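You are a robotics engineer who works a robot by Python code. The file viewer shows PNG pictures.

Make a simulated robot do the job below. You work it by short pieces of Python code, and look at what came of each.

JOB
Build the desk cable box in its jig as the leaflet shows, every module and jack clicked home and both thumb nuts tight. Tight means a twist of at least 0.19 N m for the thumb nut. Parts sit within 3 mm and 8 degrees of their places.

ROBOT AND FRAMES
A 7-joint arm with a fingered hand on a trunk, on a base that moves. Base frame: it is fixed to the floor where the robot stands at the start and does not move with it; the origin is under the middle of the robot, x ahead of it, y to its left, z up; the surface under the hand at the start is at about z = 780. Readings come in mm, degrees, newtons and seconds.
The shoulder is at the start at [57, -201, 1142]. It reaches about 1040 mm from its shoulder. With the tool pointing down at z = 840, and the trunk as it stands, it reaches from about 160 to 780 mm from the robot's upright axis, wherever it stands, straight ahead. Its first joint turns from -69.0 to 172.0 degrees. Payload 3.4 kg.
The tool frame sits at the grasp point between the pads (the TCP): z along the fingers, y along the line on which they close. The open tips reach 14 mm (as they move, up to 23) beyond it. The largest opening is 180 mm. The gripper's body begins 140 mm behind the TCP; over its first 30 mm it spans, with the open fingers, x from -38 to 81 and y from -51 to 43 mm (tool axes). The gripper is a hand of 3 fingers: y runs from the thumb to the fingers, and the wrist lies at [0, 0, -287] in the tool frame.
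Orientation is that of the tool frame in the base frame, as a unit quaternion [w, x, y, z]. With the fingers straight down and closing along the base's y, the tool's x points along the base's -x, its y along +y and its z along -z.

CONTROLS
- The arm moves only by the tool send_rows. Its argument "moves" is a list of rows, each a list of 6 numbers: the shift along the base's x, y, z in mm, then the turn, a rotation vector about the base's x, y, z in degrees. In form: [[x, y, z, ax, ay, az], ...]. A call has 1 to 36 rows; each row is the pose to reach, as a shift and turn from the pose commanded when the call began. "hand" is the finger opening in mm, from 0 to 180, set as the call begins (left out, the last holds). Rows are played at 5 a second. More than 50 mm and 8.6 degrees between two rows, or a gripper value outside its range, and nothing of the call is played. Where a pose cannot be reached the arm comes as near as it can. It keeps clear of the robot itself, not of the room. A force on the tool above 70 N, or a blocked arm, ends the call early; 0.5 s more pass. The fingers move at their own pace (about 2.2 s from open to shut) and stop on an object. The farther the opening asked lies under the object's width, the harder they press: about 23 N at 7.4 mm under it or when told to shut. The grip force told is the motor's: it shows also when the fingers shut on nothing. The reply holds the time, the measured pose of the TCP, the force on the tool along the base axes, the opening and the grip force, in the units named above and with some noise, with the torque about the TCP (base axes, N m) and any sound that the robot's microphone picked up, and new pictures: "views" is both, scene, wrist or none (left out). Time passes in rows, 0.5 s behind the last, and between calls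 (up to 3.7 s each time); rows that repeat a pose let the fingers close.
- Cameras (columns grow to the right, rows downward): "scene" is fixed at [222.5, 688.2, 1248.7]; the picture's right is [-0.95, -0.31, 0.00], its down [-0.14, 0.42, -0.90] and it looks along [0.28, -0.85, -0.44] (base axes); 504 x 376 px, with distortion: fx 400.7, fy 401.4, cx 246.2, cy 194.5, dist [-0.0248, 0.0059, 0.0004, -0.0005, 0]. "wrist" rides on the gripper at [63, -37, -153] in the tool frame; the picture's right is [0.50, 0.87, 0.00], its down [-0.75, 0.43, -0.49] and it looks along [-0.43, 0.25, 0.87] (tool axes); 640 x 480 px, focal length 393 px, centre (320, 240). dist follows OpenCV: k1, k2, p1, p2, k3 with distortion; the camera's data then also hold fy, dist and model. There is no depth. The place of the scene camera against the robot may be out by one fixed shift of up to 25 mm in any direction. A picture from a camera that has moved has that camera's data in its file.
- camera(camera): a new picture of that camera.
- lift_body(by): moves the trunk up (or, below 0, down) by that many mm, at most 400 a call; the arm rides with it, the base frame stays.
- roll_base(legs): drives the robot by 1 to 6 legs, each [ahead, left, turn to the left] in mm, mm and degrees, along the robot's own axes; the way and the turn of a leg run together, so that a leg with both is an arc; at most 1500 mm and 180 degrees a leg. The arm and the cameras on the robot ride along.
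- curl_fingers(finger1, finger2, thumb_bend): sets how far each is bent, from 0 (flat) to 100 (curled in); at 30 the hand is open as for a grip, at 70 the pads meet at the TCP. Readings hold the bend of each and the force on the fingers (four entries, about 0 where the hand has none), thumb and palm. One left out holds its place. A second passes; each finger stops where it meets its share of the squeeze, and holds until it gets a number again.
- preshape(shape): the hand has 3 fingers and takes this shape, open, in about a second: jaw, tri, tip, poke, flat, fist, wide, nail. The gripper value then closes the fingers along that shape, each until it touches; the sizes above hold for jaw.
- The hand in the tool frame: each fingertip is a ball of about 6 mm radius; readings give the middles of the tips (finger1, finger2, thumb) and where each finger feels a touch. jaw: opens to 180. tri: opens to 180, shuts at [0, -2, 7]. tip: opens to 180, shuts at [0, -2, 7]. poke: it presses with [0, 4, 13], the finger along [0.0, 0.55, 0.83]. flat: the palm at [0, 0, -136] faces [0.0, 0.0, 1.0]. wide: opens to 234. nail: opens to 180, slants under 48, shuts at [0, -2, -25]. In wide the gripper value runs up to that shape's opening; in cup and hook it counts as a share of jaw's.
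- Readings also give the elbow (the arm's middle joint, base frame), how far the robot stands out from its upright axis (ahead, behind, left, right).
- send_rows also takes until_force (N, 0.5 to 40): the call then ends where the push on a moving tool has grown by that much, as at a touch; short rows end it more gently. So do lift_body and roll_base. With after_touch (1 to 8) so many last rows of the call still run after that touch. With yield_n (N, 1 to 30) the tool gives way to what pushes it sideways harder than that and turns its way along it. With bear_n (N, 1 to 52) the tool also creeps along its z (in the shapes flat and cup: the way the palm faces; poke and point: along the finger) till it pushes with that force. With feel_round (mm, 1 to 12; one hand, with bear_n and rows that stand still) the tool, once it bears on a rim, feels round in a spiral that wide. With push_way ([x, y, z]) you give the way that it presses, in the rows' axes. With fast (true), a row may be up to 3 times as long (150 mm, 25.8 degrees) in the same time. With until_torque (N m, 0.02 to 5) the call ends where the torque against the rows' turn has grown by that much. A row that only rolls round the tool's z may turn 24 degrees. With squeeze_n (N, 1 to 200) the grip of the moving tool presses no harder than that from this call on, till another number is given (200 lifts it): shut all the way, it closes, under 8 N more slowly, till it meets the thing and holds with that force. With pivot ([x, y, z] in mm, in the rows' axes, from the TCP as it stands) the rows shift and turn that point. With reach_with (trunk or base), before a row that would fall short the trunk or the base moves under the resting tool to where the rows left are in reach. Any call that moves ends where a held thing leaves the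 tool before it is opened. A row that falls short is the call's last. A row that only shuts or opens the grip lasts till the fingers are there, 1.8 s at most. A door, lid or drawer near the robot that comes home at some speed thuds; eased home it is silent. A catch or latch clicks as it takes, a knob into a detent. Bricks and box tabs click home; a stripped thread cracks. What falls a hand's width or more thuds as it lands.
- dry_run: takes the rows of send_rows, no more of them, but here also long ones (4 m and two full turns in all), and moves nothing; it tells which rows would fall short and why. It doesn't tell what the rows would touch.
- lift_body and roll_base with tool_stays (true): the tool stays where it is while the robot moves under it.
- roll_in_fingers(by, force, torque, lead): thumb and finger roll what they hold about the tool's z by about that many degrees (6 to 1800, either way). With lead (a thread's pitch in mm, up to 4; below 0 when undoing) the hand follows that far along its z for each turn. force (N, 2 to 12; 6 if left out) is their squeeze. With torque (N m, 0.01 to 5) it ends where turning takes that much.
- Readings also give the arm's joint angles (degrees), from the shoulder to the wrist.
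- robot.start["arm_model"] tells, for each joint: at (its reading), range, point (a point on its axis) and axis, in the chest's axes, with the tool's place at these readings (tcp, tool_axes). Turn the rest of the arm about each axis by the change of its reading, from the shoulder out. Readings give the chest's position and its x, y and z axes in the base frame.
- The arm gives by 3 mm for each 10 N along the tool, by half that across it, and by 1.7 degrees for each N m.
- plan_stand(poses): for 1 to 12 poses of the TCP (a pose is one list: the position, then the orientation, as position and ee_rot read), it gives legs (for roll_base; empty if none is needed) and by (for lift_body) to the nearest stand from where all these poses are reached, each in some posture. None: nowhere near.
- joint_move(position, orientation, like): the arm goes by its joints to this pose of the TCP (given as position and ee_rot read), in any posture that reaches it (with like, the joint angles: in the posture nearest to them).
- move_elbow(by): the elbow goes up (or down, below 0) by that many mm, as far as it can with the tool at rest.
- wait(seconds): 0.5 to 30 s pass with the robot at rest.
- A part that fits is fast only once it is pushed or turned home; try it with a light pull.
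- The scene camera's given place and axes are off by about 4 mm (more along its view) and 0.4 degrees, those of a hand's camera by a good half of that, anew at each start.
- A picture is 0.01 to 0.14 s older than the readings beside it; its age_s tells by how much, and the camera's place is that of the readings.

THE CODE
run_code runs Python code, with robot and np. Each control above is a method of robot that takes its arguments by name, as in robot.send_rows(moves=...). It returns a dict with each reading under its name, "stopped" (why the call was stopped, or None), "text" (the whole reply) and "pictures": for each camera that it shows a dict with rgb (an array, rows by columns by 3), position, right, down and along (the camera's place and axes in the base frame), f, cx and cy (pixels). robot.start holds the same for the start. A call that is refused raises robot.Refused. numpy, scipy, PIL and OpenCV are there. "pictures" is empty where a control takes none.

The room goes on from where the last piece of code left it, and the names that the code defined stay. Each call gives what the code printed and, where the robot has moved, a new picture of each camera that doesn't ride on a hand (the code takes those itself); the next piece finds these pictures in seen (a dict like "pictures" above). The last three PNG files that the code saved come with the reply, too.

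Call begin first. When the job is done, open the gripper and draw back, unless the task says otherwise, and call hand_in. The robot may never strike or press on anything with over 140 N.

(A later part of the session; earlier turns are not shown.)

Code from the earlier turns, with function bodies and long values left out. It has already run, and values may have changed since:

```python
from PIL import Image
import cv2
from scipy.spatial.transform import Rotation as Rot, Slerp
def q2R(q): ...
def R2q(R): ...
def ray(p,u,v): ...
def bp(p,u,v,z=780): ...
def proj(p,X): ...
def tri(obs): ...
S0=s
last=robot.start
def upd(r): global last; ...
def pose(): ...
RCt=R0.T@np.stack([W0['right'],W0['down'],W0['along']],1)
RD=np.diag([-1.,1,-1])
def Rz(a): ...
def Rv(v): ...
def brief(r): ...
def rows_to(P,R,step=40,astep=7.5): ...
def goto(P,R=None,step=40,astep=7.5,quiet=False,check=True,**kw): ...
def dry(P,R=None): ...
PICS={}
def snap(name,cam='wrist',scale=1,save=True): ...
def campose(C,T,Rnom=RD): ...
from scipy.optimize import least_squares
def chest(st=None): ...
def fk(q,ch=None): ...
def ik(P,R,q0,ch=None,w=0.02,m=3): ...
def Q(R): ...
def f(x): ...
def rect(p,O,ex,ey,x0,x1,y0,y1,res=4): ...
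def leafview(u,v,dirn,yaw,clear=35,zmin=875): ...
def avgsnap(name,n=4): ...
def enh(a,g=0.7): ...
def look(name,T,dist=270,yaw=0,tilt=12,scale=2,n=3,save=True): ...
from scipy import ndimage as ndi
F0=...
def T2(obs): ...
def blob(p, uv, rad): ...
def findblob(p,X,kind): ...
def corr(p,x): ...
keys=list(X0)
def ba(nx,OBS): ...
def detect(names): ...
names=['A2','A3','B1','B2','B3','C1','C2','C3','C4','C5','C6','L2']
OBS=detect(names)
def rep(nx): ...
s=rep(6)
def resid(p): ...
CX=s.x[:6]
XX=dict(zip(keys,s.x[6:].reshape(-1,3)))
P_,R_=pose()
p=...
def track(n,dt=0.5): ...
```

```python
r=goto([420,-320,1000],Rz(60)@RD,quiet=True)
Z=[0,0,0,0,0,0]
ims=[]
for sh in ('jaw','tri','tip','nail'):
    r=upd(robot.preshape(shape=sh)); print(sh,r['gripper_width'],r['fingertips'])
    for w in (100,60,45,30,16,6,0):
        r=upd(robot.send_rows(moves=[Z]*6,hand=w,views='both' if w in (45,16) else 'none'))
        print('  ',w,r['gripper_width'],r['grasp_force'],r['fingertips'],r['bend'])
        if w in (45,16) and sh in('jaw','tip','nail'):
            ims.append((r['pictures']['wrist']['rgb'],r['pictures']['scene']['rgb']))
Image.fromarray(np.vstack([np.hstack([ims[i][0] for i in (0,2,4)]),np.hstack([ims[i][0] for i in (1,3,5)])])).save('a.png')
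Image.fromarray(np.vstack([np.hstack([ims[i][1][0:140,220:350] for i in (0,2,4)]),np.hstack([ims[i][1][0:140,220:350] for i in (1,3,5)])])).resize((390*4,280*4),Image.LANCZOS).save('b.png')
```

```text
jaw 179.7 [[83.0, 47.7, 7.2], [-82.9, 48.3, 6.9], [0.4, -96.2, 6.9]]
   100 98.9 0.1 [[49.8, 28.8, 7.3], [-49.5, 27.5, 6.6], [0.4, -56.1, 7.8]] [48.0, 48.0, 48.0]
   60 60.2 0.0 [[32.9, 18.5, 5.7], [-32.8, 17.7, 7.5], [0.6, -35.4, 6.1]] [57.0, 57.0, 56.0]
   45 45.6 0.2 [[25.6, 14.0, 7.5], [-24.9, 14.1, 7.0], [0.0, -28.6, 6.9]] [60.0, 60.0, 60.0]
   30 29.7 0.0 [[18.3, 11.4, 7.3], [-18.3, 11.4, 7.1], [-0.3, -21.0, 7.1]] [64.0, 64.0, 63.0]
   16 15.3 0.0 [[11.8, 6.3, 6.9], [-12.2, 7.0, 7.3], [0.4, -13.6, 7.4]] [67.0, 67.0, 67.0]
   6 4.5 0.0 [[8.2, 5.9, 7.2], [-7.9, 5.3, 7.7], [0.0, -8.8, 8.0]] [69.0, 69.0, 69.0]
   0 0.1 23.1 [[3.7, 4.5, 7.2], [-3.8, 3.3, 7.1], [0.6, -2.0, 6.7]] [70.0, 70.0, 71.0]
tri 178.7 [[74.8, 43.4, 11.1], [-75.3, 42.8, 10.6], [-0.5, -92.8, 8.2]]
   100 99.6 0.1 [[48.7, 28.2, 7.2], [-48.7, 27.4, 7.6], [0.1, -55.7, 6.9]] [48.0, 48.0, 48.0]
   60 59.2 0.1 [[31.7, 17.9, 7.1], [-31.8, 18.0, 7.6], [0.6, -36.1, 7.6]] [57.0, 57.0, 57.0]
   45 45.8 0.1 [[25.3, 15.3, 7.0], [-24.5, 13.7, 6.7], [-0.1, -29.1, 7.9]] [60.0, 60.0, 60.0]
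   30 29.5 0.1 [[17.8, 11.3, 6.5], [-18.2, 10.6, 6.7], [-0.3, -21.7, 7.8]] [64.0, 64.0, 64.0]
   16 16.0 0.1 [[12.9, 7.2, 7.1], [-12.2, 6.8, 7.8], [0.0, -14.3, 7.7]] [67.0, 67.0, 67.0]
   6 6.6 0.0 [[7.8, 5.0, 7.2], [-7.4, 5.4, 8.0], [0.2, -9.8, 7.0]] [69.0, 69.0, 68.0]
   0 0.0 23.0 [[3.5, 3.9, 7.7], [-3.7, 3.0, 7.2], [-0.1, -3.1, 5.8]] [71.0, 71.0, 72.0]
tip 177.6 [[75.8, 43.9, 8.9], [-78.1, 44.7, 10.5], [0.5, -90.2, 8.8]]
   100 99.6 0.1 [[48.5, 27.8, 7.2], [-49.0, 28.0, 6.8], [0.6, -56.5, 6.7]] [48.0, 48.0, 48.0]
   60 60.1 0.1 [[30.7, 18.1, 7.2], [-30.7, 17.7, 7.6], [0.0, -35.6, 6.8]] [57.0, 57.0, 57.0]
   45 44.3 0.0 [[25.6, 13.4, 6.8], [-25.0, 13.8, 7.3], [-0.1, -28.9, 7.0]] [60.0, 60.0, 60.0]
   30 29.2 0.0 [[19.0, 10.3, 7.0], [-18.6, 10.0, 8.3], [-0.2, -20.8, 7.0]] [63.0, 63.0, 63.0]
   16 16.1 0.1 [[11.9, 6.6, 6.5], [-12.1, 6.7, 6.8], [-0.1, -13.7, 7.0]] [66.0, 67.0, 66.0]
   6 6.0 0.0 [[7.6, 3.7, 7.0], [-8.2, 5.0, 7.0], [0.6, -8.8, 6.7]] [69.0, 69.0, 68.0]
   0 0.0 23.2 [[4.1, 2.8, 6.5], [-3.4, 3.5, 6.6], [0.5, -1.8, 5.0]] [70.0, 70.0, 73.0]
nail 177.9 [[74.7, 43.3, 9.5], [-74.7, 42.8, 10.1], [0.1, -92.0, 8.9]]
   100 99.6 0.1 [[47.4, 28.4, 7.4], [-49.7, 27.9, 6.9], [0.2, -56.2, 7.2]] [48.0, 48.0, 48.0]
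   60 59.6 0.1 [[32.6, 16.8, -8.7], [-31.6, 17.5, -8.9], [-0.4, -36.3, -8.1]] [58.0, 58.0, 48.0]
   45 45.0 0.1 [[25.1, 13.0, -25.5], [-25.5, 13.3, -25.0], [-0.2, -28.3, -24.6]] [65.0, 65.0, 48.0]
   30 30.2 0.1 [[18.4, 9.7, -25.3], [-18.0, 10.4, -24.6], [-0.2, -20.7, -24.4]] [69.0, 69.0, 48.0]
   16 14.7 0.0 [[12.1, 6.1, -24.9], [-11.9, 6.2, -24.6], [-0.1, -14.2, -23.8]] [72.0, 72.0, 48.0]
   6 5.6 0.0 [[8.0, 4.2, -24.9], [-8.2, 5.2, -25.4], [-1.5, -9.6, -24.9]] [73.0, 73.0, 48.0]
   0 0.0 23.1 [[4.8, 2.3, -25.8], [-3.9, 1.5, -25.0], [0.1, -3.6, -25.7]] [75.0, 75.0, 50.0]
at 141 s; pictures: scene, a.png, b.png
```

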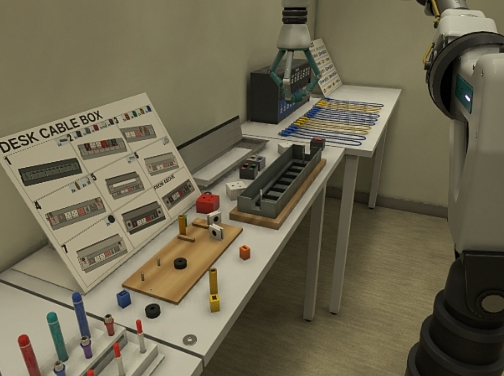

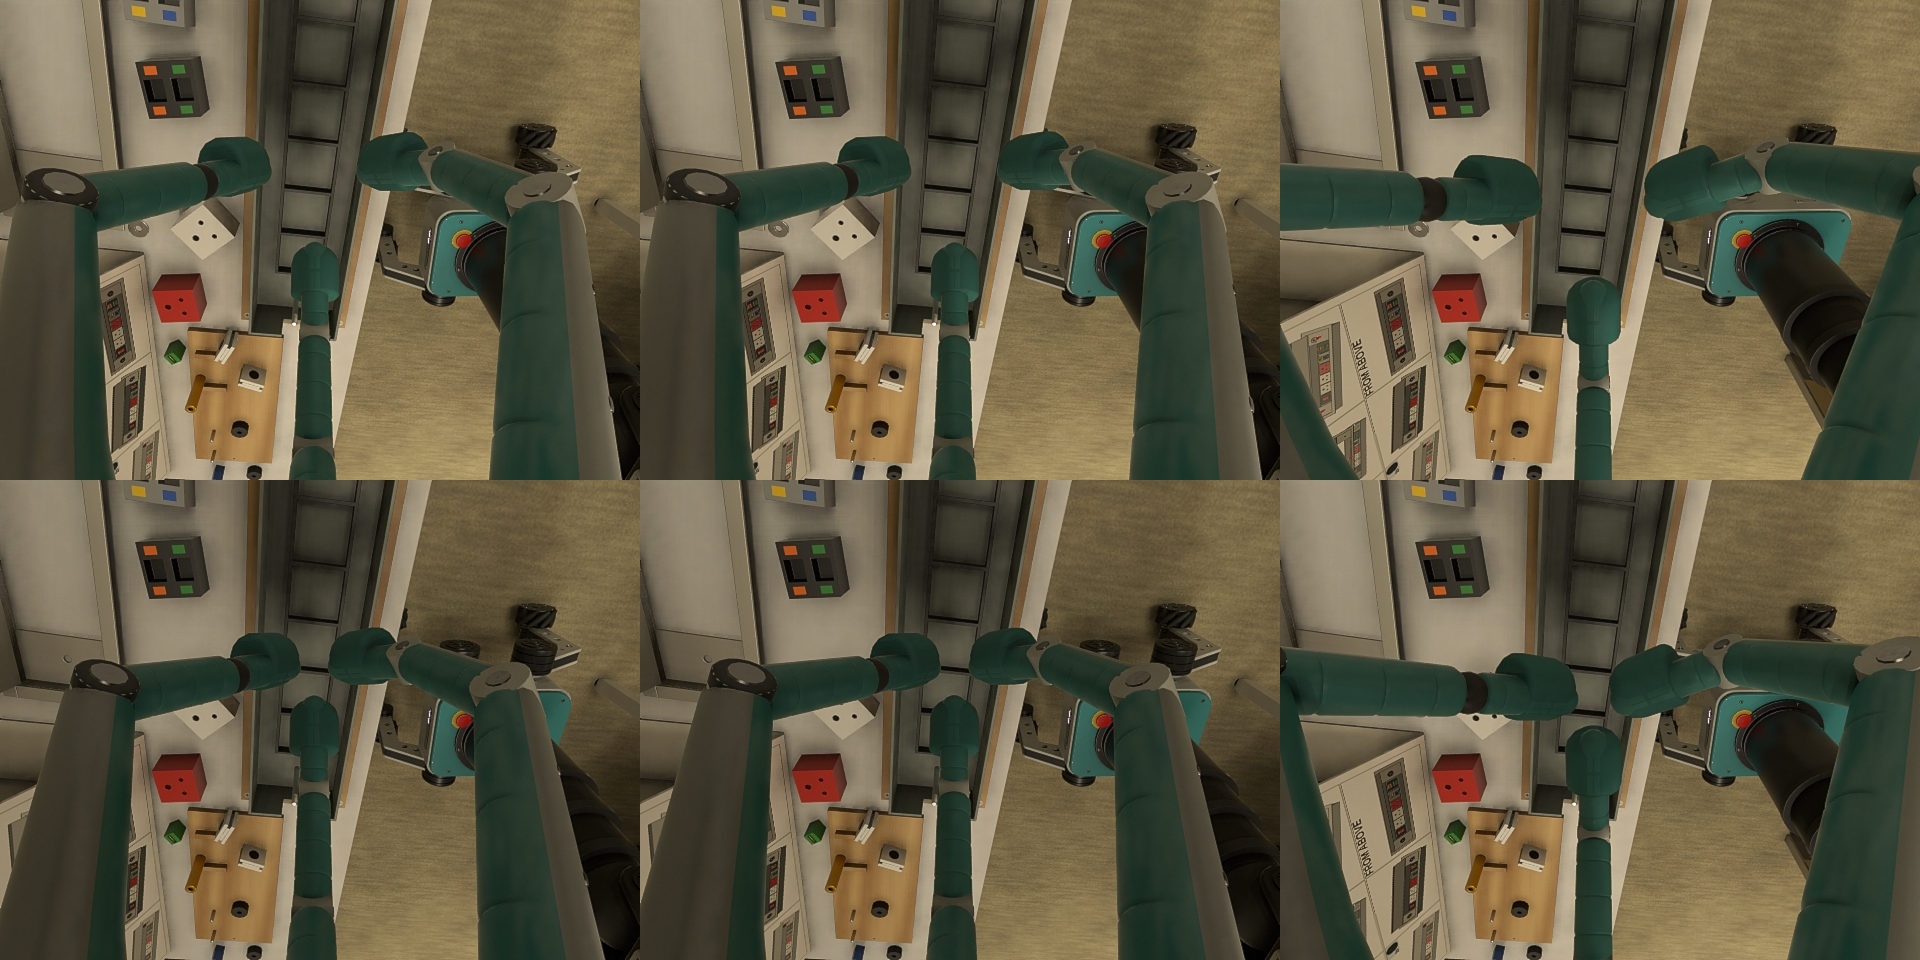

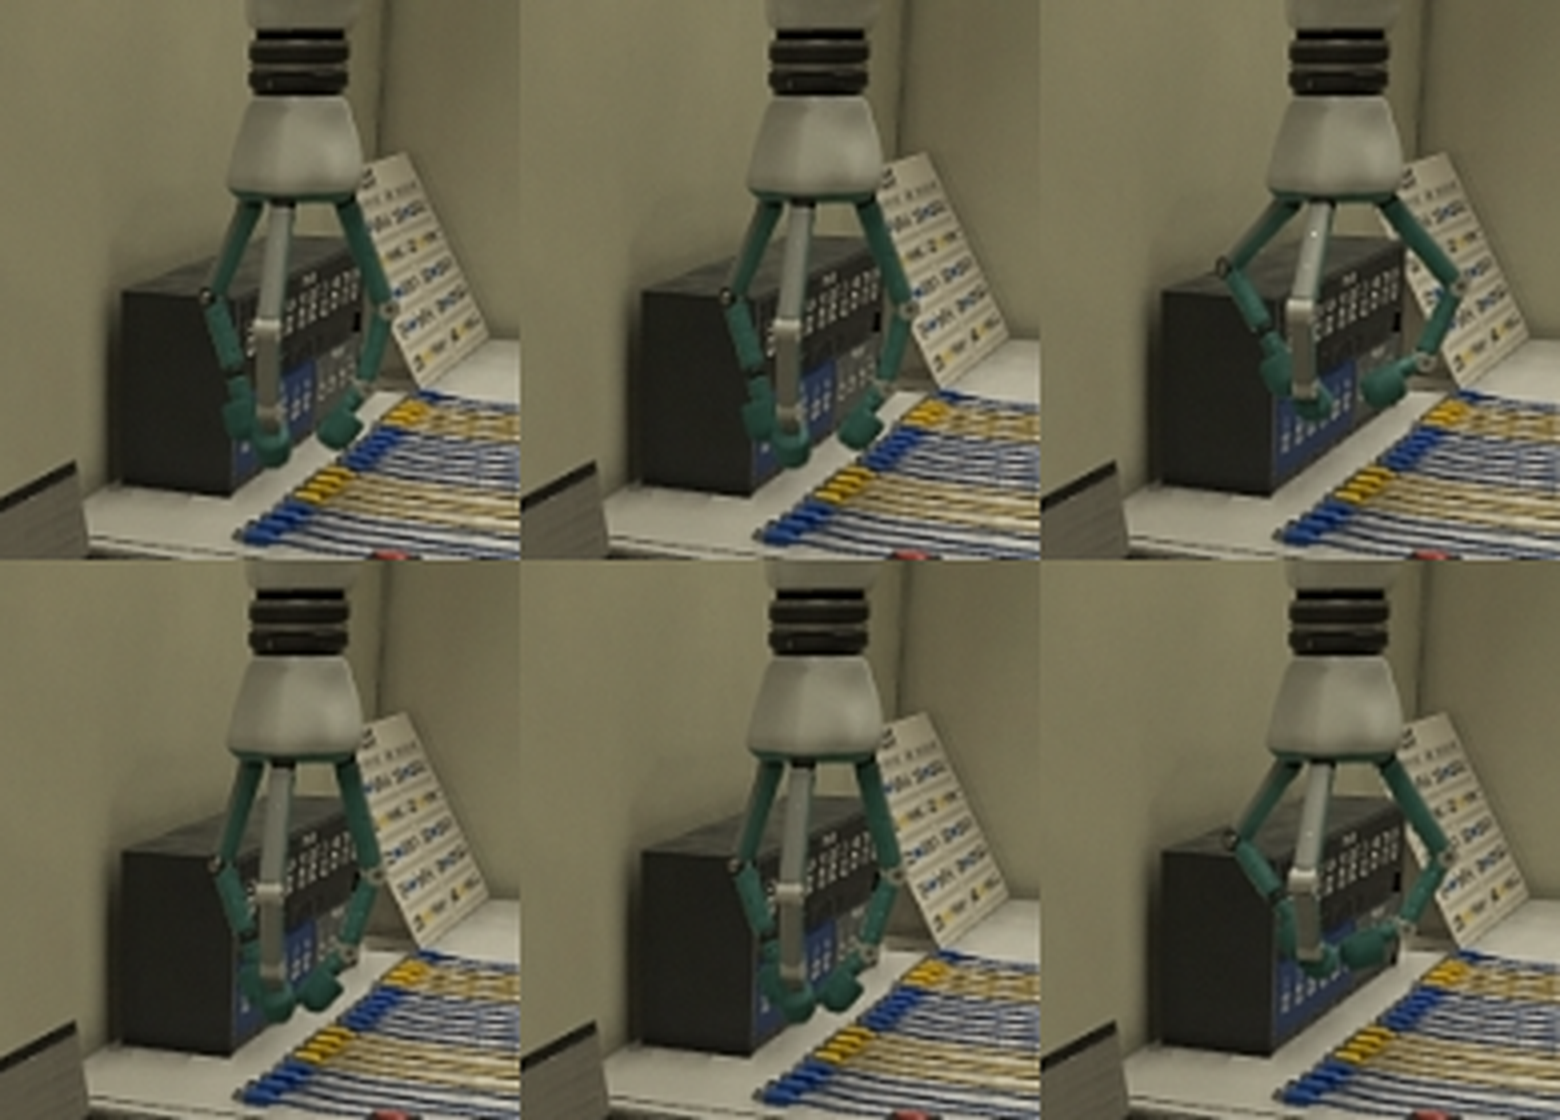

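```python
CAMt=np.array([63.3,-36.6,-153.9])
def toolcam(rgb):
    p=dict(rgb=rgb,position=CAMt.copy(),right=RCt[:,0],down=RCt[:,1],along=RCt[:,2],f=393.2,cx=320.,cy=240.)
    return corr(p,CX)
def rect(p,O,ex,ey,x0,x1,y0,y1,res=4,grid=None):
    xs=x0+(np.arange(int((x1-x0)*res))+.5)/res;ys=y1-(np.arange(int((y1-y0)*res))+.5)/res
    X=np.array(O,float)+xs[None,:,None]*np.array(ex)+ys[:,None,None]*np.array(ey)
    uv=(proj(p,X)-.5).astype(np.float32)
    im=cv2.remap(p['rgb'],uv[...,0],uv[...,1],cv2.INTER_CUBIC)
    if grid:
        ov=im.copy()
        for x in np.arange(np.ceil(x0/grid)*grid,x1,grid):
            u=int(round((x-x0)*res)); cv2.line(ov,(u,0),(u,im.shape[0]),(0,255,255),1)
        for y in np.arange(np.ceil(y0/grid)*grid,y1,grid):
            v=int(round((y1-y)*res)); cv2.line(ov,(0,v),(im.shape[1],v),(0,255,255),1)
        im=cv2.addWeighted(im,.75,ov,.25,0)
        for x in np.arange(np.ceil(x0/grid)*grid,x1,grid): cv2.putText(im,'%g'%x,(int((x-x0)*res)+2,12),0,.4,(255,255,0),1)
        for y in np.arange(np.ceil(y0/grid)*grid,y1,grid): cv2.putText(im,'%g'%y,(2,int((y1-y)*res)-2),0,.4,(255,255,0),1)
    return im
out=[]
for i,(rr,zz) in zip((0,1,4,5),((28.5,7),(14,7),(28.5,-25),(14,-25))):
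    p=toolcam(enh(ims[i][0]))
    im=rect(p,[0,0,0],[0,-1,0],[0,0,-1],-5,85,-25,75,5,grid=10)
    cv2.circle(im,(int((rr+5)*5),int((75+zz)*5)),30,(255,0,0),1)
    im2=rect(p,[0,0,0],[.866,.5,0],[0,0,-1],-5,85,-25,75,5,grid=10)
    cv2.circle(im2,(int((rr+5)*5),int((75+zz)*5)),30,(255,0,0),1)
    out.append(np.vstack([im,im2]))
Image.fromarray(np.hstack(out)).save('a.png')
```

```text
at 141 s; pictures: a.png
```

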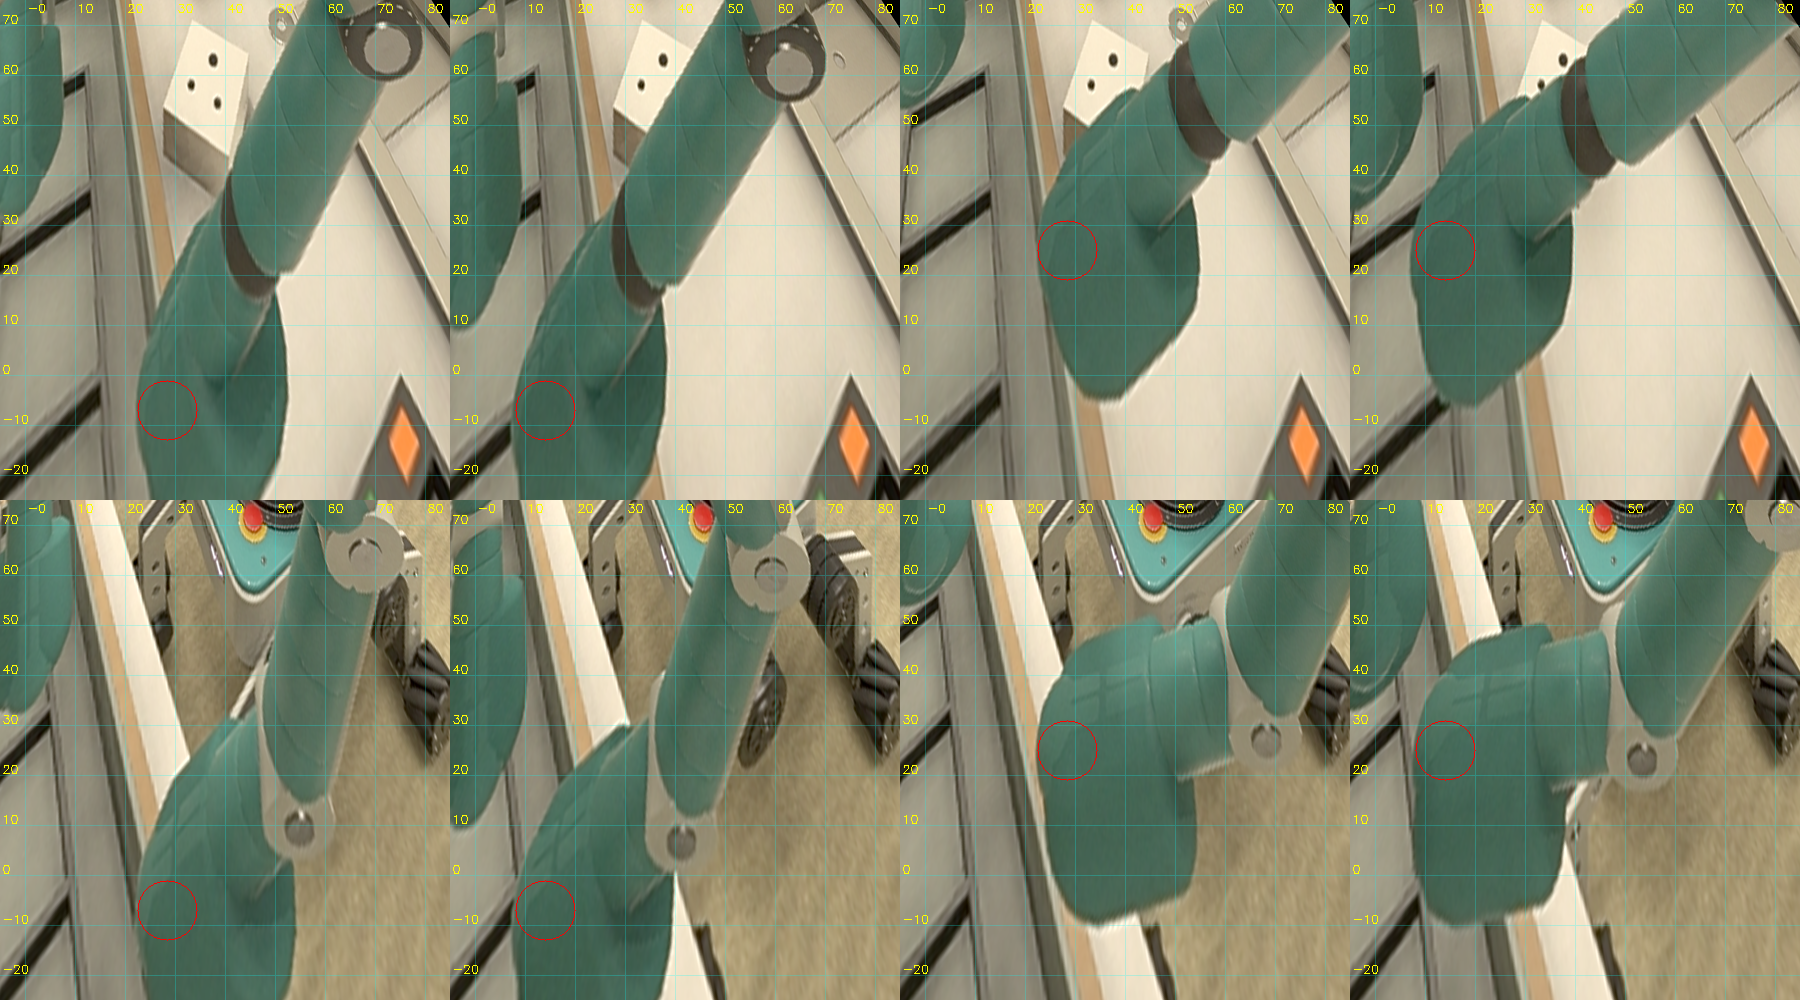

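```python
upd(robot.preshape(shape='jaw')); upd(robot.send_rows(moves=[Z]*3,hand=180))
def avgsnap(name,n=3):
    upd(robot.wait(seconds=0.6))
    ps=[robot.camera(camera='wrist')['pictures']['wrist'] for _ in range(n)]
    p=dict(ps[-1]); p['rgb']=np.mean([q['rgb'].astype(float) for q in ps],0).round().astype(np.uint8)
    p['state']=last; PICS[name]=p; return p
V=[([450,-200,810],300,60,5),([440,-330,810],300,60,35),([430,-450,810],290,100,10),([450,-420,810],290,150,0),([470,-330,810],300,150,35),([470,-170,810],290,150,5),
([470,-170,810],290,200,30),([450,-350,810],290,240,10),([440,-500,810],290,240,35),([450,-480,810],290,180,25),([450,-450,810],290,20,30),([450,-400,810],290,-30,40),([470,-220,810],290,-30,30),([470,-200,810],290,10,10)]
for i,(T,d,yaw,t) in enumerate(V):
    look('D%d'%i,T,dist=d,yaw=yaw,tilt=t,save=False)
```

```text
D0 tcp [ 448.8 -225.6  940.3] tipmin 892.0
D1 tcp [ 442.5 -414.   906.6] tipmin 898.0
D2 tcp [ 450.7 -475.   926.3] tipmin 887.0
D3 tcp [ 462.4 -419.2  930.5] tipmin 877.0
D4 tcp [ 554.5 -328.8  910.8] tipmin 898.0
D5 tcp [ 493.8 -170.8  929.9] tipmin 882.0
D6 tcp [ 516.4 -113.8  905.9] tipmin 900.0
D7 tcp [ 447.8 -318.8  924.5] tipmin 887.0
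D8 tcp [ 439.8 -420.3  901.3] tipmin 890.0
D9 tcp [ 504.2 -448.5  914.2] tipmin 899.0
D10 tcp [ 405.2 -504.8  908.2] tipmin 900.0
D11 tcp [ 361.1 -400.5  894.5] tipmin 878.0
D12 tcp [ 402.2 -222.5  908.3] tipmin 900.0
D13 tcp [ 443.9 -218.7  925.3] tipmin 887.0
at 181 s; pictures: scene
```

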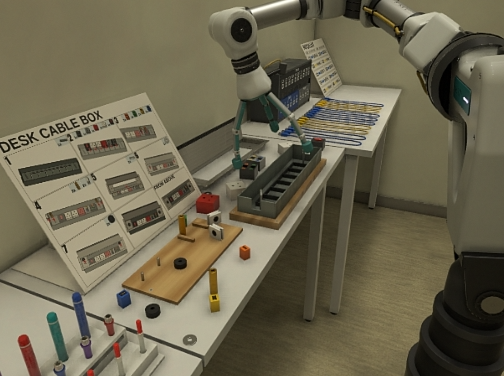

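```python
def TC(obs): return tri([(corr(PICS[n],CX),u/2,v/2) for n,u,v in obs])
XX['s1']=TC([('B2',693,161),('B3',942,324)])[0]
XX['s2']=TC([('B2',569,414),('B3',808,558),('C2',700,510)])[0]
XX['s3']=TC([('A2',384,352),('A3',793,472),('C5',233,418),('C6',584,688)])[0]
XX['s4']=bp(corr(PICS['A2'],CX),508/2,66/2,XX['s3'][2])
print([XX['s%d'%i] for i in (1,2,3,4)])
def findblob(p,X,kind):
    uv=proj(p,X); d=np.linalg.norm(X-p['position']); s=393/d
    if (X-p['position'])@p['along']<0: return None
    b=blob(p,uv,3.2*s if kind in 'wrs' else 5*s)
    if b is None: return None
    a,u0,v0=b; R_,G_,B_=a[...,0],a[...,1],a[...,2]
    if ((G_>R_*1.25)&(B_>R_*1.1)).mean()>0.03 and kind!='b': return None
    sc={'w':-a.mean(2),'r':-R_,'y':(R_+G_)/2-B_,'b':B_-R_,'o':R_-B_,'g':G_-(R_+B_)/2,'s':150*(B_+2)/(R_+2)}[kind]
    if kind=='s': sc=ndi.gaussian_filter(sc,.7)
    yy,xx=np.mgrid[:a.shape[0],:a.shape[1]]
    dd=np.hypot(xx+u0+.5-uv[0],yy+v0+.5-uv[1])
    pk=np.percentile(sc[dd<4.5],90 if kind!='s' else 65); bg=np.median(sc) if kind!='s' else np.percentile(sc[dd<6*s],20)
    if pk-bg<20: return None
    lab,n=ndi.label(sc>(pk+bg)/2)
    i=np.argmax(np.where(dd<(4.5 if kind!='s' else 2.5),sc,-1e9)); l=lab.ravel()[i]
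    m=lab==l
    if l==0 or m[0].any() or m[-1].any() or m[:,0].any() or m[:,-1].any(): return None
    m=ndi.binary_fill_holes(m)
    md=ndi.binary_dilation(m); w=np.clip((sc-bg)/(pk-bg),0,1)*md
    if kind=='s': w[ndi.binary_erosion(m)]=1
    return np.array([(w*xx).sum()/w.sum()+u0+.5,(w*yy).sum()/w.sum()+v0+.5]),m.sum()/s/s
names=['A2','A3','B1','B2','B3','C1','C2','C3','C4','C5','C6','L2']+['D%d'%i for i in range(14)]
OBS=detect(names); keys=list(XX)
print(len(OBS),{k:sum(o[1]==k for o in OBS) for k in keys})
def ba2(nx,OBS,sr=0.05):
    nn=len(names); ki=np.array([keys.index(o[1]) for o in OBS]); uv=np.array([o[2] for o in OBS]); idx={n:[i for i,o in enumerate(OBS) if o[0]==n] for n in names}
    def f(x):
        X=x[nx+6*nn:].reshape(-1,3); D=x[nx:nx+6*nn].reshape(-1,6); out=np.zeros((len(OBS),2))
        for j,n in enumerate(names):
            if not idx[n]: continue
            c=x[:nx].copy(); c[3:6]+=D[j,3:]
            q=corr(PICS[n],c); out[idx[n]]=proj(q,X[ki[idx[n]]]-D[j,:3])-uv[idx[n]]
        return np.r_[out.ravel()/0.15,(D/[.8,.8,.8,sr,sr,sr]).ravel()]
    s=least_squares(f,np.r_[CX[:6],np.zeros(nx-6),np.zeros(6*nn),np.concatenate([XX[k] for k in keys])],loss='soft_l1',f_scale=2,max_nfev=30)
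    res=s.fun[:2*len(OBS)]*.15; D=s.x[nx:nx+6*nn].reshape(-1,6)
    print(nx,np.round(s.x[:nx],3).tolist(),'rms',res.std(),'med',np.median(abs(res)),'D',np.round(D.std(0),2).tolist())
    cov=np.linalg.inv(s.jac.T@s.jac); print(' sd',np.round(np.sqrt(np.diag(cov))[:nx],3).tolist())
    X=dict(zip(keys,s.x[nx+6*nn:].reshape(-1,3))); print({k:np.round(v,1).tolist() for k,v in X.items()})
    return s.x[:nx],D,X,res.reshape(-1,2)
o6=ba2(6,OBS); o8=ba2(8,OBS)
```

```text
[array([ 344.1, -495.6,  799.4]), array([ 453.5, -508.6,  800.2]), array([504.4, -84.6, 800. ]), array([395.2, -71.7, 800. ])]
281 {'w1e': 12, 'w1a': 11, 'w1b': 12, 'w2e': 14, 'w2a': 16, 'w2b': 15, 're': 10, 'ra': 11, 'rb': 11, 'y1': 16, 'y2': 17, 'b1': 18, 'b2': 19, 'o1': 18, 'o2': 20, 'g1': 19, 'g2': 19, 's1': 6, 's2': 10, 's3': 5, 's4': 2}
6 [2.845, 2.455, -3.212, -0.069, -0.049, 0.037] rms 0.042428743208535055 med 0.02601693058355181 D [0.51, 0.61, 0.54, 0.02, 0.04, 0.09]
 sd [0.223, 0.383, 0.884, 0.027, 0.03, 0.052]
{'w1e': [485.5, -555.9, 813.0], 'w1a': [478.5, -573.6, 813.0], 'w1b': [466.7, -558.6, 812.9], 'w2e': [543.5, -196.8, 813.1], 'w2a': [535.7, -214.2, 813.2], 'w2b': [524.5, -198.8, 813.2], 're': [588.6, -108.9, 813.2], 'ra': [572.4, -118.9, 813.2], 'rb': [571.9, -99.9, 813.1], 'y1': [551.0, -425.5, 813.3], 'y2': [555.1, -394.2, 813.3], 'b1': [528.2, -422.5, 813.3], 'b2': [532.2, -391.2, 813.3], 'o1': [555.2, -352.8, 813.3], 'o2': [554.1, -321.3, 813.4], 'g1': [532.2, -353.6, 813.3], 'g2': [531.1, -322.1, 813.3], 's1': [344.5, -494.9, 799.2], 's2': [453.7, -508.1, 799.3], 's3': [504.7, -84.8, 799.4], 's4': [395.3, -71.6, 799.6]}
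8 [2.835, 2.387, -3.402, -0.08, -0.048, 0.035, 0.319, -0.0] rms 0.042428783152910154 med 0.025483652356641077 D [0.51, 0.61, 0.55, 0.02, 0.04, 0.09]
 sd [0.226, 0.407, 0.97, 0.034, 0.031, 0.052, 0.651, 0.001]
{'w1e': [485.5, -555.9, 812.9], 'w1a': [478.5, -573.6, 813.0], 'w1b': [466.7, -558.6, 812.9], 'w2e': [543.5, -196.8, 813.1], 'w2a': [535.7, -214.2, 813.2], 'w2b': [524.5, -198.8, 813.2], 're': [588.6, -108.9, 813.2], 'ra': [572.4, -118.9, 813.1], 'rb': [571.9, -99.9, 813.1], 'y1': [551.0, -425.5, 813.3], 'y2': [555.1, -394.2, 813.3], 'b1': [528.2, -422.5, 813.3], 'b2': [532.2, -391.2, 813.3], 'o1': [555.2, -352.8, 813.3], 'o2': [554.1, -321.3, 813.3], 'g1': [532.2, -353.6, 813.3], 'g2': [531.1, -322.1, 813.3], 's1': [344.5, -494.9, 799.2], 's2': [453.7, -508.1, 799.3], 's3': [504.7, -84.8, 799.4], 's4': [395.3, -71.6, 799.5]}
at 181 s; pictures: none, as the robot has not moved
```

```python
CX,D_,XX,_=o6
CP={}
for j,n in enumerate(names):
    c_=CX.copy(); c_[3:6]+=D_[j,3:]; q=corr(PICS[n],c_); q['position']=q['position']+D_[j,:3]; CP[n]=q
BO=np.mean([XX['s%d'%i] for i in (1,2,3,4)],0); BO[2]=0
d=XX['s3']-XX['s2']+XX['s4']-XX['s1']; BA=-np.degrees(np.arctan2(d[0],d[1])); BR=Rz(BA); print(BO,BA)
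def W(b): return np.array(b,float)@BR.T+BO
def B(w): return (np.array(w,float)-BO)@BR
def TB(*obs):
    X,e=tri([(CP[n] if n in CP else corr(PICS[n],CX),u/2,v/2) for n,u,v in obs]); return B(X),e
for k,o in dict(
 rimFR=[('B2',712,172),('B3',994,355)], rimBR=[('B2',589,419),('B3',859,581)],
 rimFL=[('A3',955,199),('C5',221,685),('C6',810,755),('A2',449,37)], rimBL=[('A3',803,462),('C5',206,469),('A2',331,321)],
 studR=[('B2',729,341),('B3',1011,518),('C2',591,681),('B1',290,88)], studL=[('A3',801,290),('A2',279,128),('C6',719,712),('C5',280,606)],
 studRb=[('B3',944,481),('C2',600,603),('B1',360,132)],studLb=[('A2',354,166),('C5',338,540),('C6',708,625)],
 bayFR=[('B1',438,95),('B2',803,309),('C2',535,656)],bayBR=[('B1',385,219),('B2',741,421),('C2',544,558)],
 bayFL=[('B1',1087,442),('A3',744,193),('C5',389,608)],bayBL=[('B1',1020,547),('A3',677,324),('C5',392,503)],
 notchL1=[('A3',898,299),('C5',217,611),('C6',731,747)],notchL2=[('A3',857,367),('C5',213,555)],
 notchLb=[('A2',393,228),('C5',247,529)],
 floorFL=[('A3',892,216),('C6',790,680),('C5',277,623)],
 lidFR=[('B2',232,541),('B3',476,677),('C2',1013,266)],lidFL=[('B1',768,806),('A3',417,644),('C5',492,108),('C6',304,471)],
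 holeR=[('B2',282,680),('B3',505,799),('C2',933,86)],holeL=[('A3',283,695),('C6',175,344)],
 washer1=[('A3',452,619),('B1',782,779),('C5',481,130),('C6',336,470)],
 ).items(): print(k,*TB(*o))
```

```text
[ 424.5 -289.8    0. ] -6.856318258932442
rimFR [ -47.6 -205.   839.2] [0.2, 0.2]
rimBR [  47.  -205.2  838.7] [0.02, 0.02]
rimFL [-46.9 204.6 838.7] [0.76, 0.48, 0.85, 0.54]
rimBL [ 46.9 204.3 838.3] [0.3, 0.71, 0.48]
studR [   0.  -174.3  851.3] [0.34, 0.17, 0.06, 0.18]
studL [  0.  174.1 851.1] [0.11, 0.3, 0.11, 0.28]
studRb [  -0.1 -174.3  789. ] [0.19, 0.42, 0.35]
studLb [ -0.2 174.3 790.2] [0.28, 0.26, 0.22]
bayFR [ -25.6 -147.9  799.2] [0.14, 0.43, 0.54]
bayBR [  25.3 -148.4  799.4] [0.42, 0.61, 0.49]
bayFL [-25.8 147.9 800.6] [0.16, 0.1, 0.1]
bayBL [ 25.4 147.5 800.7] [0.2, 0.16, 0.34]
notchL1 [-12.7 205.2 837.4] [0.38, 0.45, 0.78]
notchL2 [ 11.7 204.6 837.9] [0.24, 0.24]
notchLb [ 12.3 203.  813.7] [0.17, 0.17]
floorFL [-45.3 201.5 791.2] [0.65, 0.52, 1.07]
lidFR [ 168.8 -317.7  799.8] [0.56, 0.37, 0.55]
lidFL [184.  112.6 800. ] [0.46, 0.38, 0.18, 0.02]
holeR [ 229.  -278.4  783.5] [0.23, 0.24, 0.34]
holeL [240.9  69.1 783.6] [0.19, 0.19]
washer1 [177.2 119.9 781.5] [0.18, 0.17, 0.1, 0.21]
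at 181 s; pictures: none, as the robot has not moved
```

```python
goto([400,-250,1030],Rz(30)@RD)
r=upd(robot.roll_base(legs=[[10,270,0]])); brief(r); print(r['robot x, y, heading'],r['joint angles'],r['stands out'])
SC=S0
for P in ([400,250,1050],[400,300,1050],[380,330,1020],[400,350,1000]):
    P=np.array(P,float); v=P-SC['position']; D=np.linalg.norm(v); v/=D
    z=np.array(SC['down'])-(SC['down']@v)*v; z/=np.linalg.norm(z)
    for sgn in (1,-1):
        x=sgn*v; y=np.cross(z,x); R=np.stack([x,y,z],1)
        q,e=ik(P,R,np.array(last['joint angles']))
        print(P,D.round(),proj(SC,P),sgn,q,round(e,1))
```

```text
pos [ 400.  -251.4 1029.4] yaw/tilt [ 0.3  0.  30.1] F [-0.5, 0.3, 0.3] T [-0.02, -0.02, 0.04] w 179.2 g 0.1 stop None []
pos [ 406.4   18.  1026.9] yaw/tilt [ 0.6  0.1 30.3] F [-0.1, -0.2, 0.3] T [0.01, -0.05, -0.02] w 179.2 g 0.0 stop None []
[15.1, 365.1, 0.8] [-26.6, 101.0, 57.2, 114.8, -71.4, 106.2, 96.0] [479.0, 270.0, 264.0, 659.0]
[ 400.  250. 1050.] 513.0 [220.2 170.6] 1 [-46.6 117.5  72.5 117.5 -50.9  82.   32.2] 0.0
[ 400.  250. 1050.] 513.0 [220.2 170.6] -1 [  0.2 144.    5.1 123.8 -14.4  57.9 169. ] 14.5
[ 400.  300. 1050.] 471.0 [204.6 186.5] 1 [-50.9 123.2  76.3 117.4 -50.3  77.2  34.6] 0.0
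[ 400.  300. 1050.] 471.0 [204.6 186.5] -1 [ -4.7 144.   11.5 124.8 -11.5  53.9 169. ] 22.4
[ 380.  330. 1020.] 453.0 [211.6 223.8] 1 [-55.8 122.7  75.9 122.  -51.   69.1  36.4] 0.0
[ 380.  330. 1020.] 453.0 [211.6 223.8] -1 [ -9.4 144.   13.  130.   -8.5  46.1 169. ] 13.9
[ 400.  350. 1000.] 456.0 [188.8 245.1] 1 [-61.8 125.2  77.  118.7 -51.8  66.3  30.7] 0.0
[ 400.  350. 1000.] 456.0 [188.8 245.1] -1 [-18.8 144.   19.6 126.  -10.2  44.2 169. ] 4.6
at 185 s; pictures: scene
```

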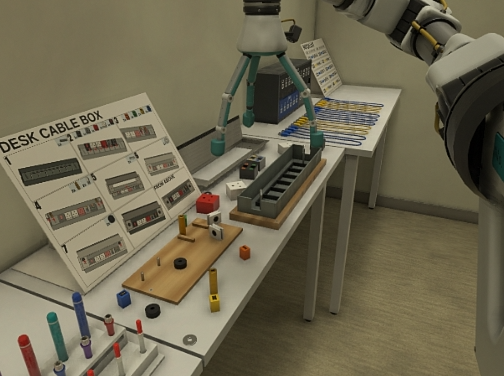

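```python
P=np.array([370,340,1090.]); v=P-SC['position']; D=np.linalg.norm(v); v/=D
z=np.array(SC['down'])-(SC['down']@v)*v; z/=np.linalg.norm(z); x=v; R=np.stack([x,np.cross(z,x),z],1)
d=dry(P,R)
if 'every row' in d['text']:
    goto(P,R)
    out=[];SIDE={}
    for sh,w in (('jaw',150),('jaw',80),('jaw',45),('jaw',16),('nail',45),('nail',20)):
        if sh!=last['shape']: upd(robot.preshape(shape=sh))
        r=upd(robot.send_rows(moves=[Z]*8,hand=w))
        ps=[robot.camera(camera='scene')['pictures']['scene'] for _ in range(4)]
        p=dict(ps[0]); p['rgb']=enh(np.mean([q['rgb'] for q in ps],0)); p['state']=r; SIDE[sh,w]=p
        Pp,Rp=pose()
        im=rect(p,Pp,Rp[:,1],-Rp[:,2],-100,20,-40,80,5,grid=10)
        t=r['fingertips'][2]; cv2.circle(im,(int((t[1]+100)*5),int((80+t[2])*5)),30,(255,0,0),1)
        out.append(im)
    Image.fromarray(np.vstack([np.hstack(out[:3]),np.hstack(out[3:])])).save('a.png')
```

```text
every row is in reach
fingertips at the last pose, as now bent (base frame): [[355.0, 261.0, 1052.0], [295.0, 403.0, 1114.0], [458.0, 386.0, 1089.0]]
pos [ 368.9  349.4 1091. ] yaw/tilt [ 20.7 -17.5 110.7] F [-0.4, 0.2, -0.1] T [0.02, -0.01, 0.02] w 179.2 g 0.0 stop None []
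at 208 s; pictures: scene, a.png
```

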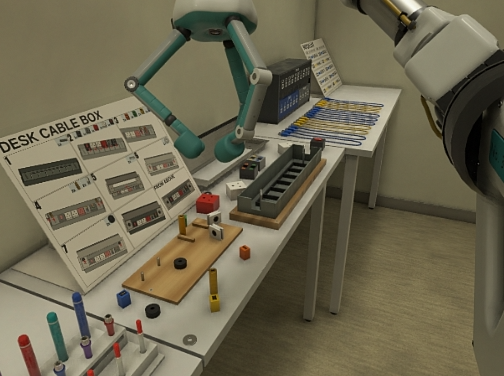

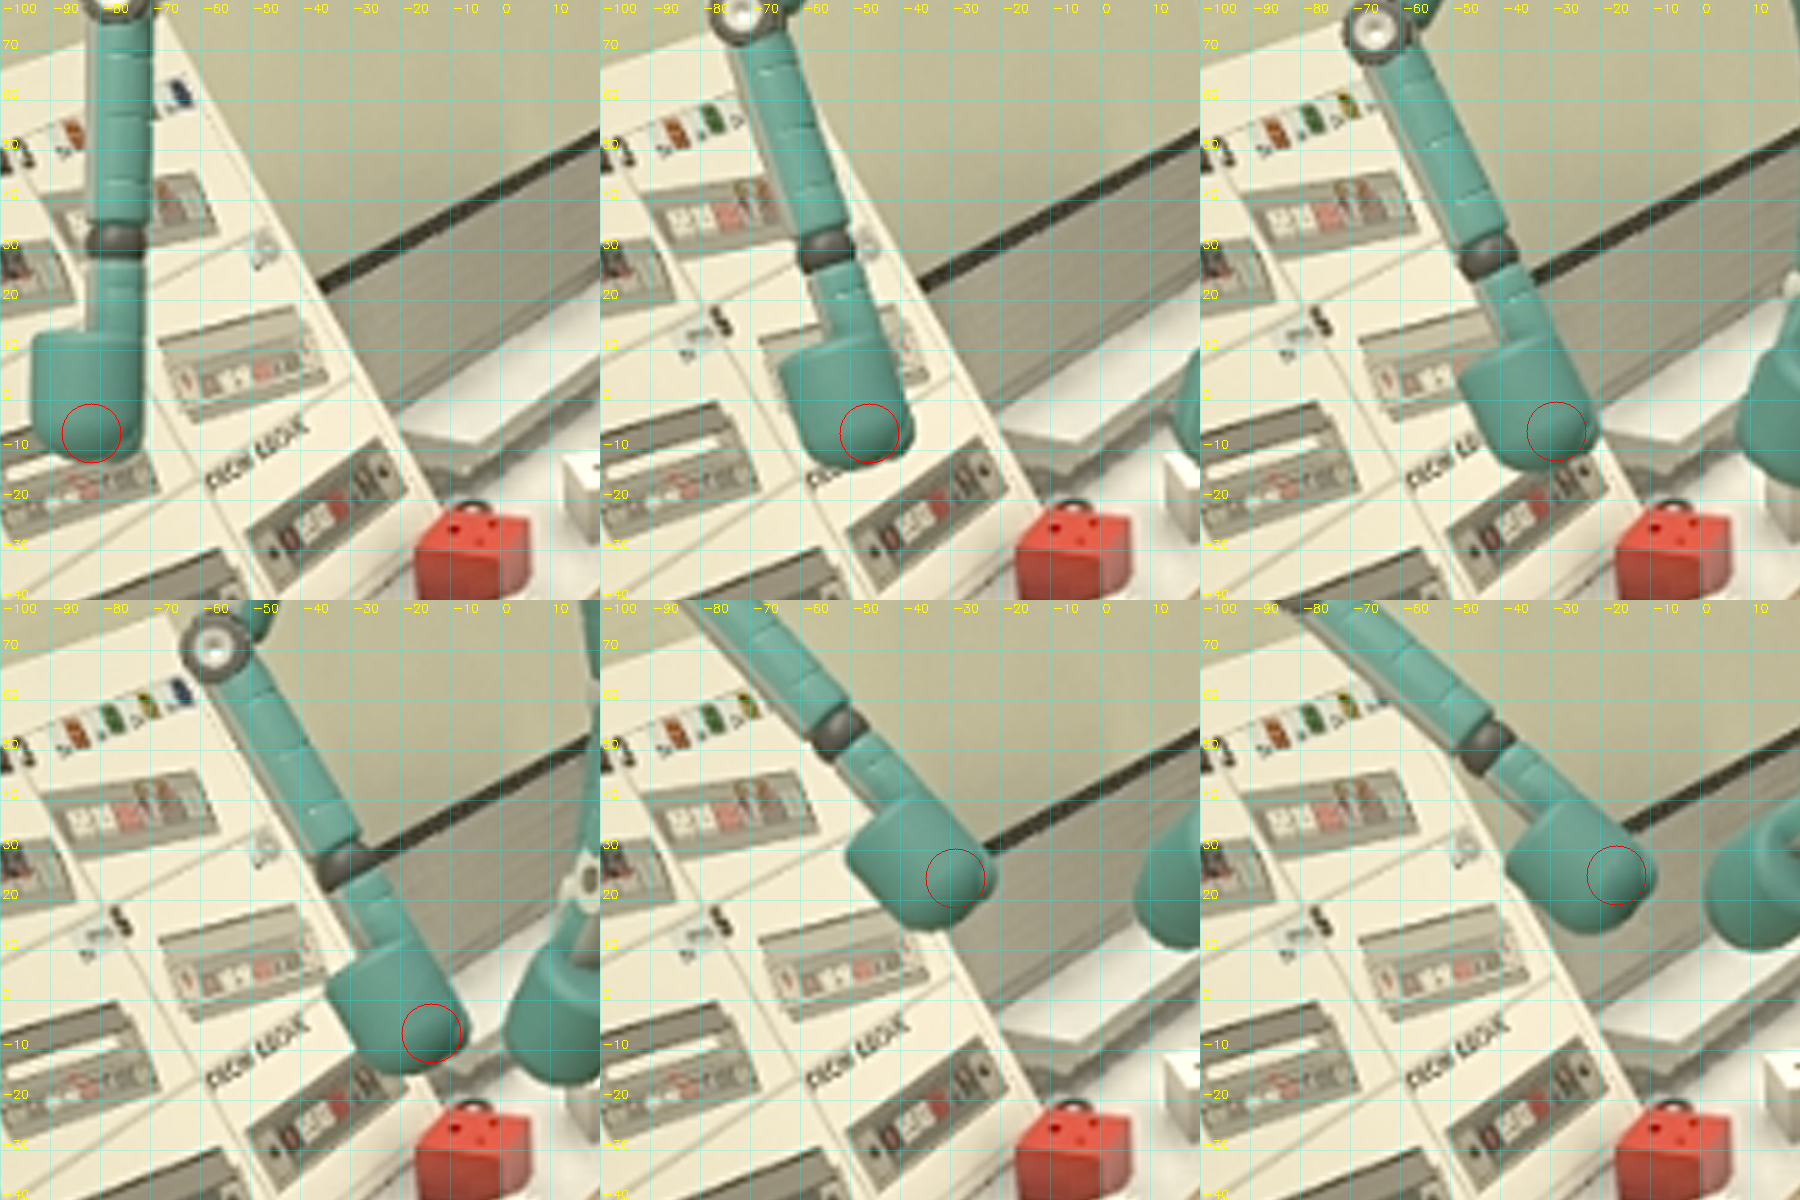

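```python
upd(robot.preshape(shape='jaw')); upd(robot.send_rows(moves=[Z]*3,hand=180))
goto([450,200,1030],Rz(60)@RD)
V=[([510,230,790],290,60,15),([500,200,790],290,150,10),([500,130,790],290,-20,25),([520,20,790],290,-20,25),([530,0,790],290,60,20),([520,-20,790],290,150,5),([520,-30,790],290,230,20),([520,150,790],290,230,20)]
for i,(T,d,yaw,t) in enumerate(V):
    look('E%d'%i,T,dist=d,yaw=yaw,tilt=t,save=i in(0,4,6))
```

```text
pos [ 449.8  202.1 1030.8] yaw/tilt [ 0.2  0.1 60. ] F [0.4, 0.7, -0.7] T [-0.02, -0.01, -0.05] w 179.3 g 0.1 stop None []
E0 tcp [509.7 183.8 903. ] tipmin 872.0
E1 tcp [536.4 201.7 906.6] tipmin 867.0
E2 tcp [436.6 119.3 892.3] tipmin 879.0
E3 tcp [459.9   9.8 892.5] tipmin 879.0
E4 tcp [529.8 -54.1 899. ] tipmin 875.0
E5 tcp [544.  -20.3 908.5] tipmin 862.0
E6 tcp [529.   23.7 898.2] tipmin 875.0
E7 tcp [529.8 200.8 899.4] tipmin 875.0
at 238 s; pictures: scene, E0.png, E4.png, E6.png
```

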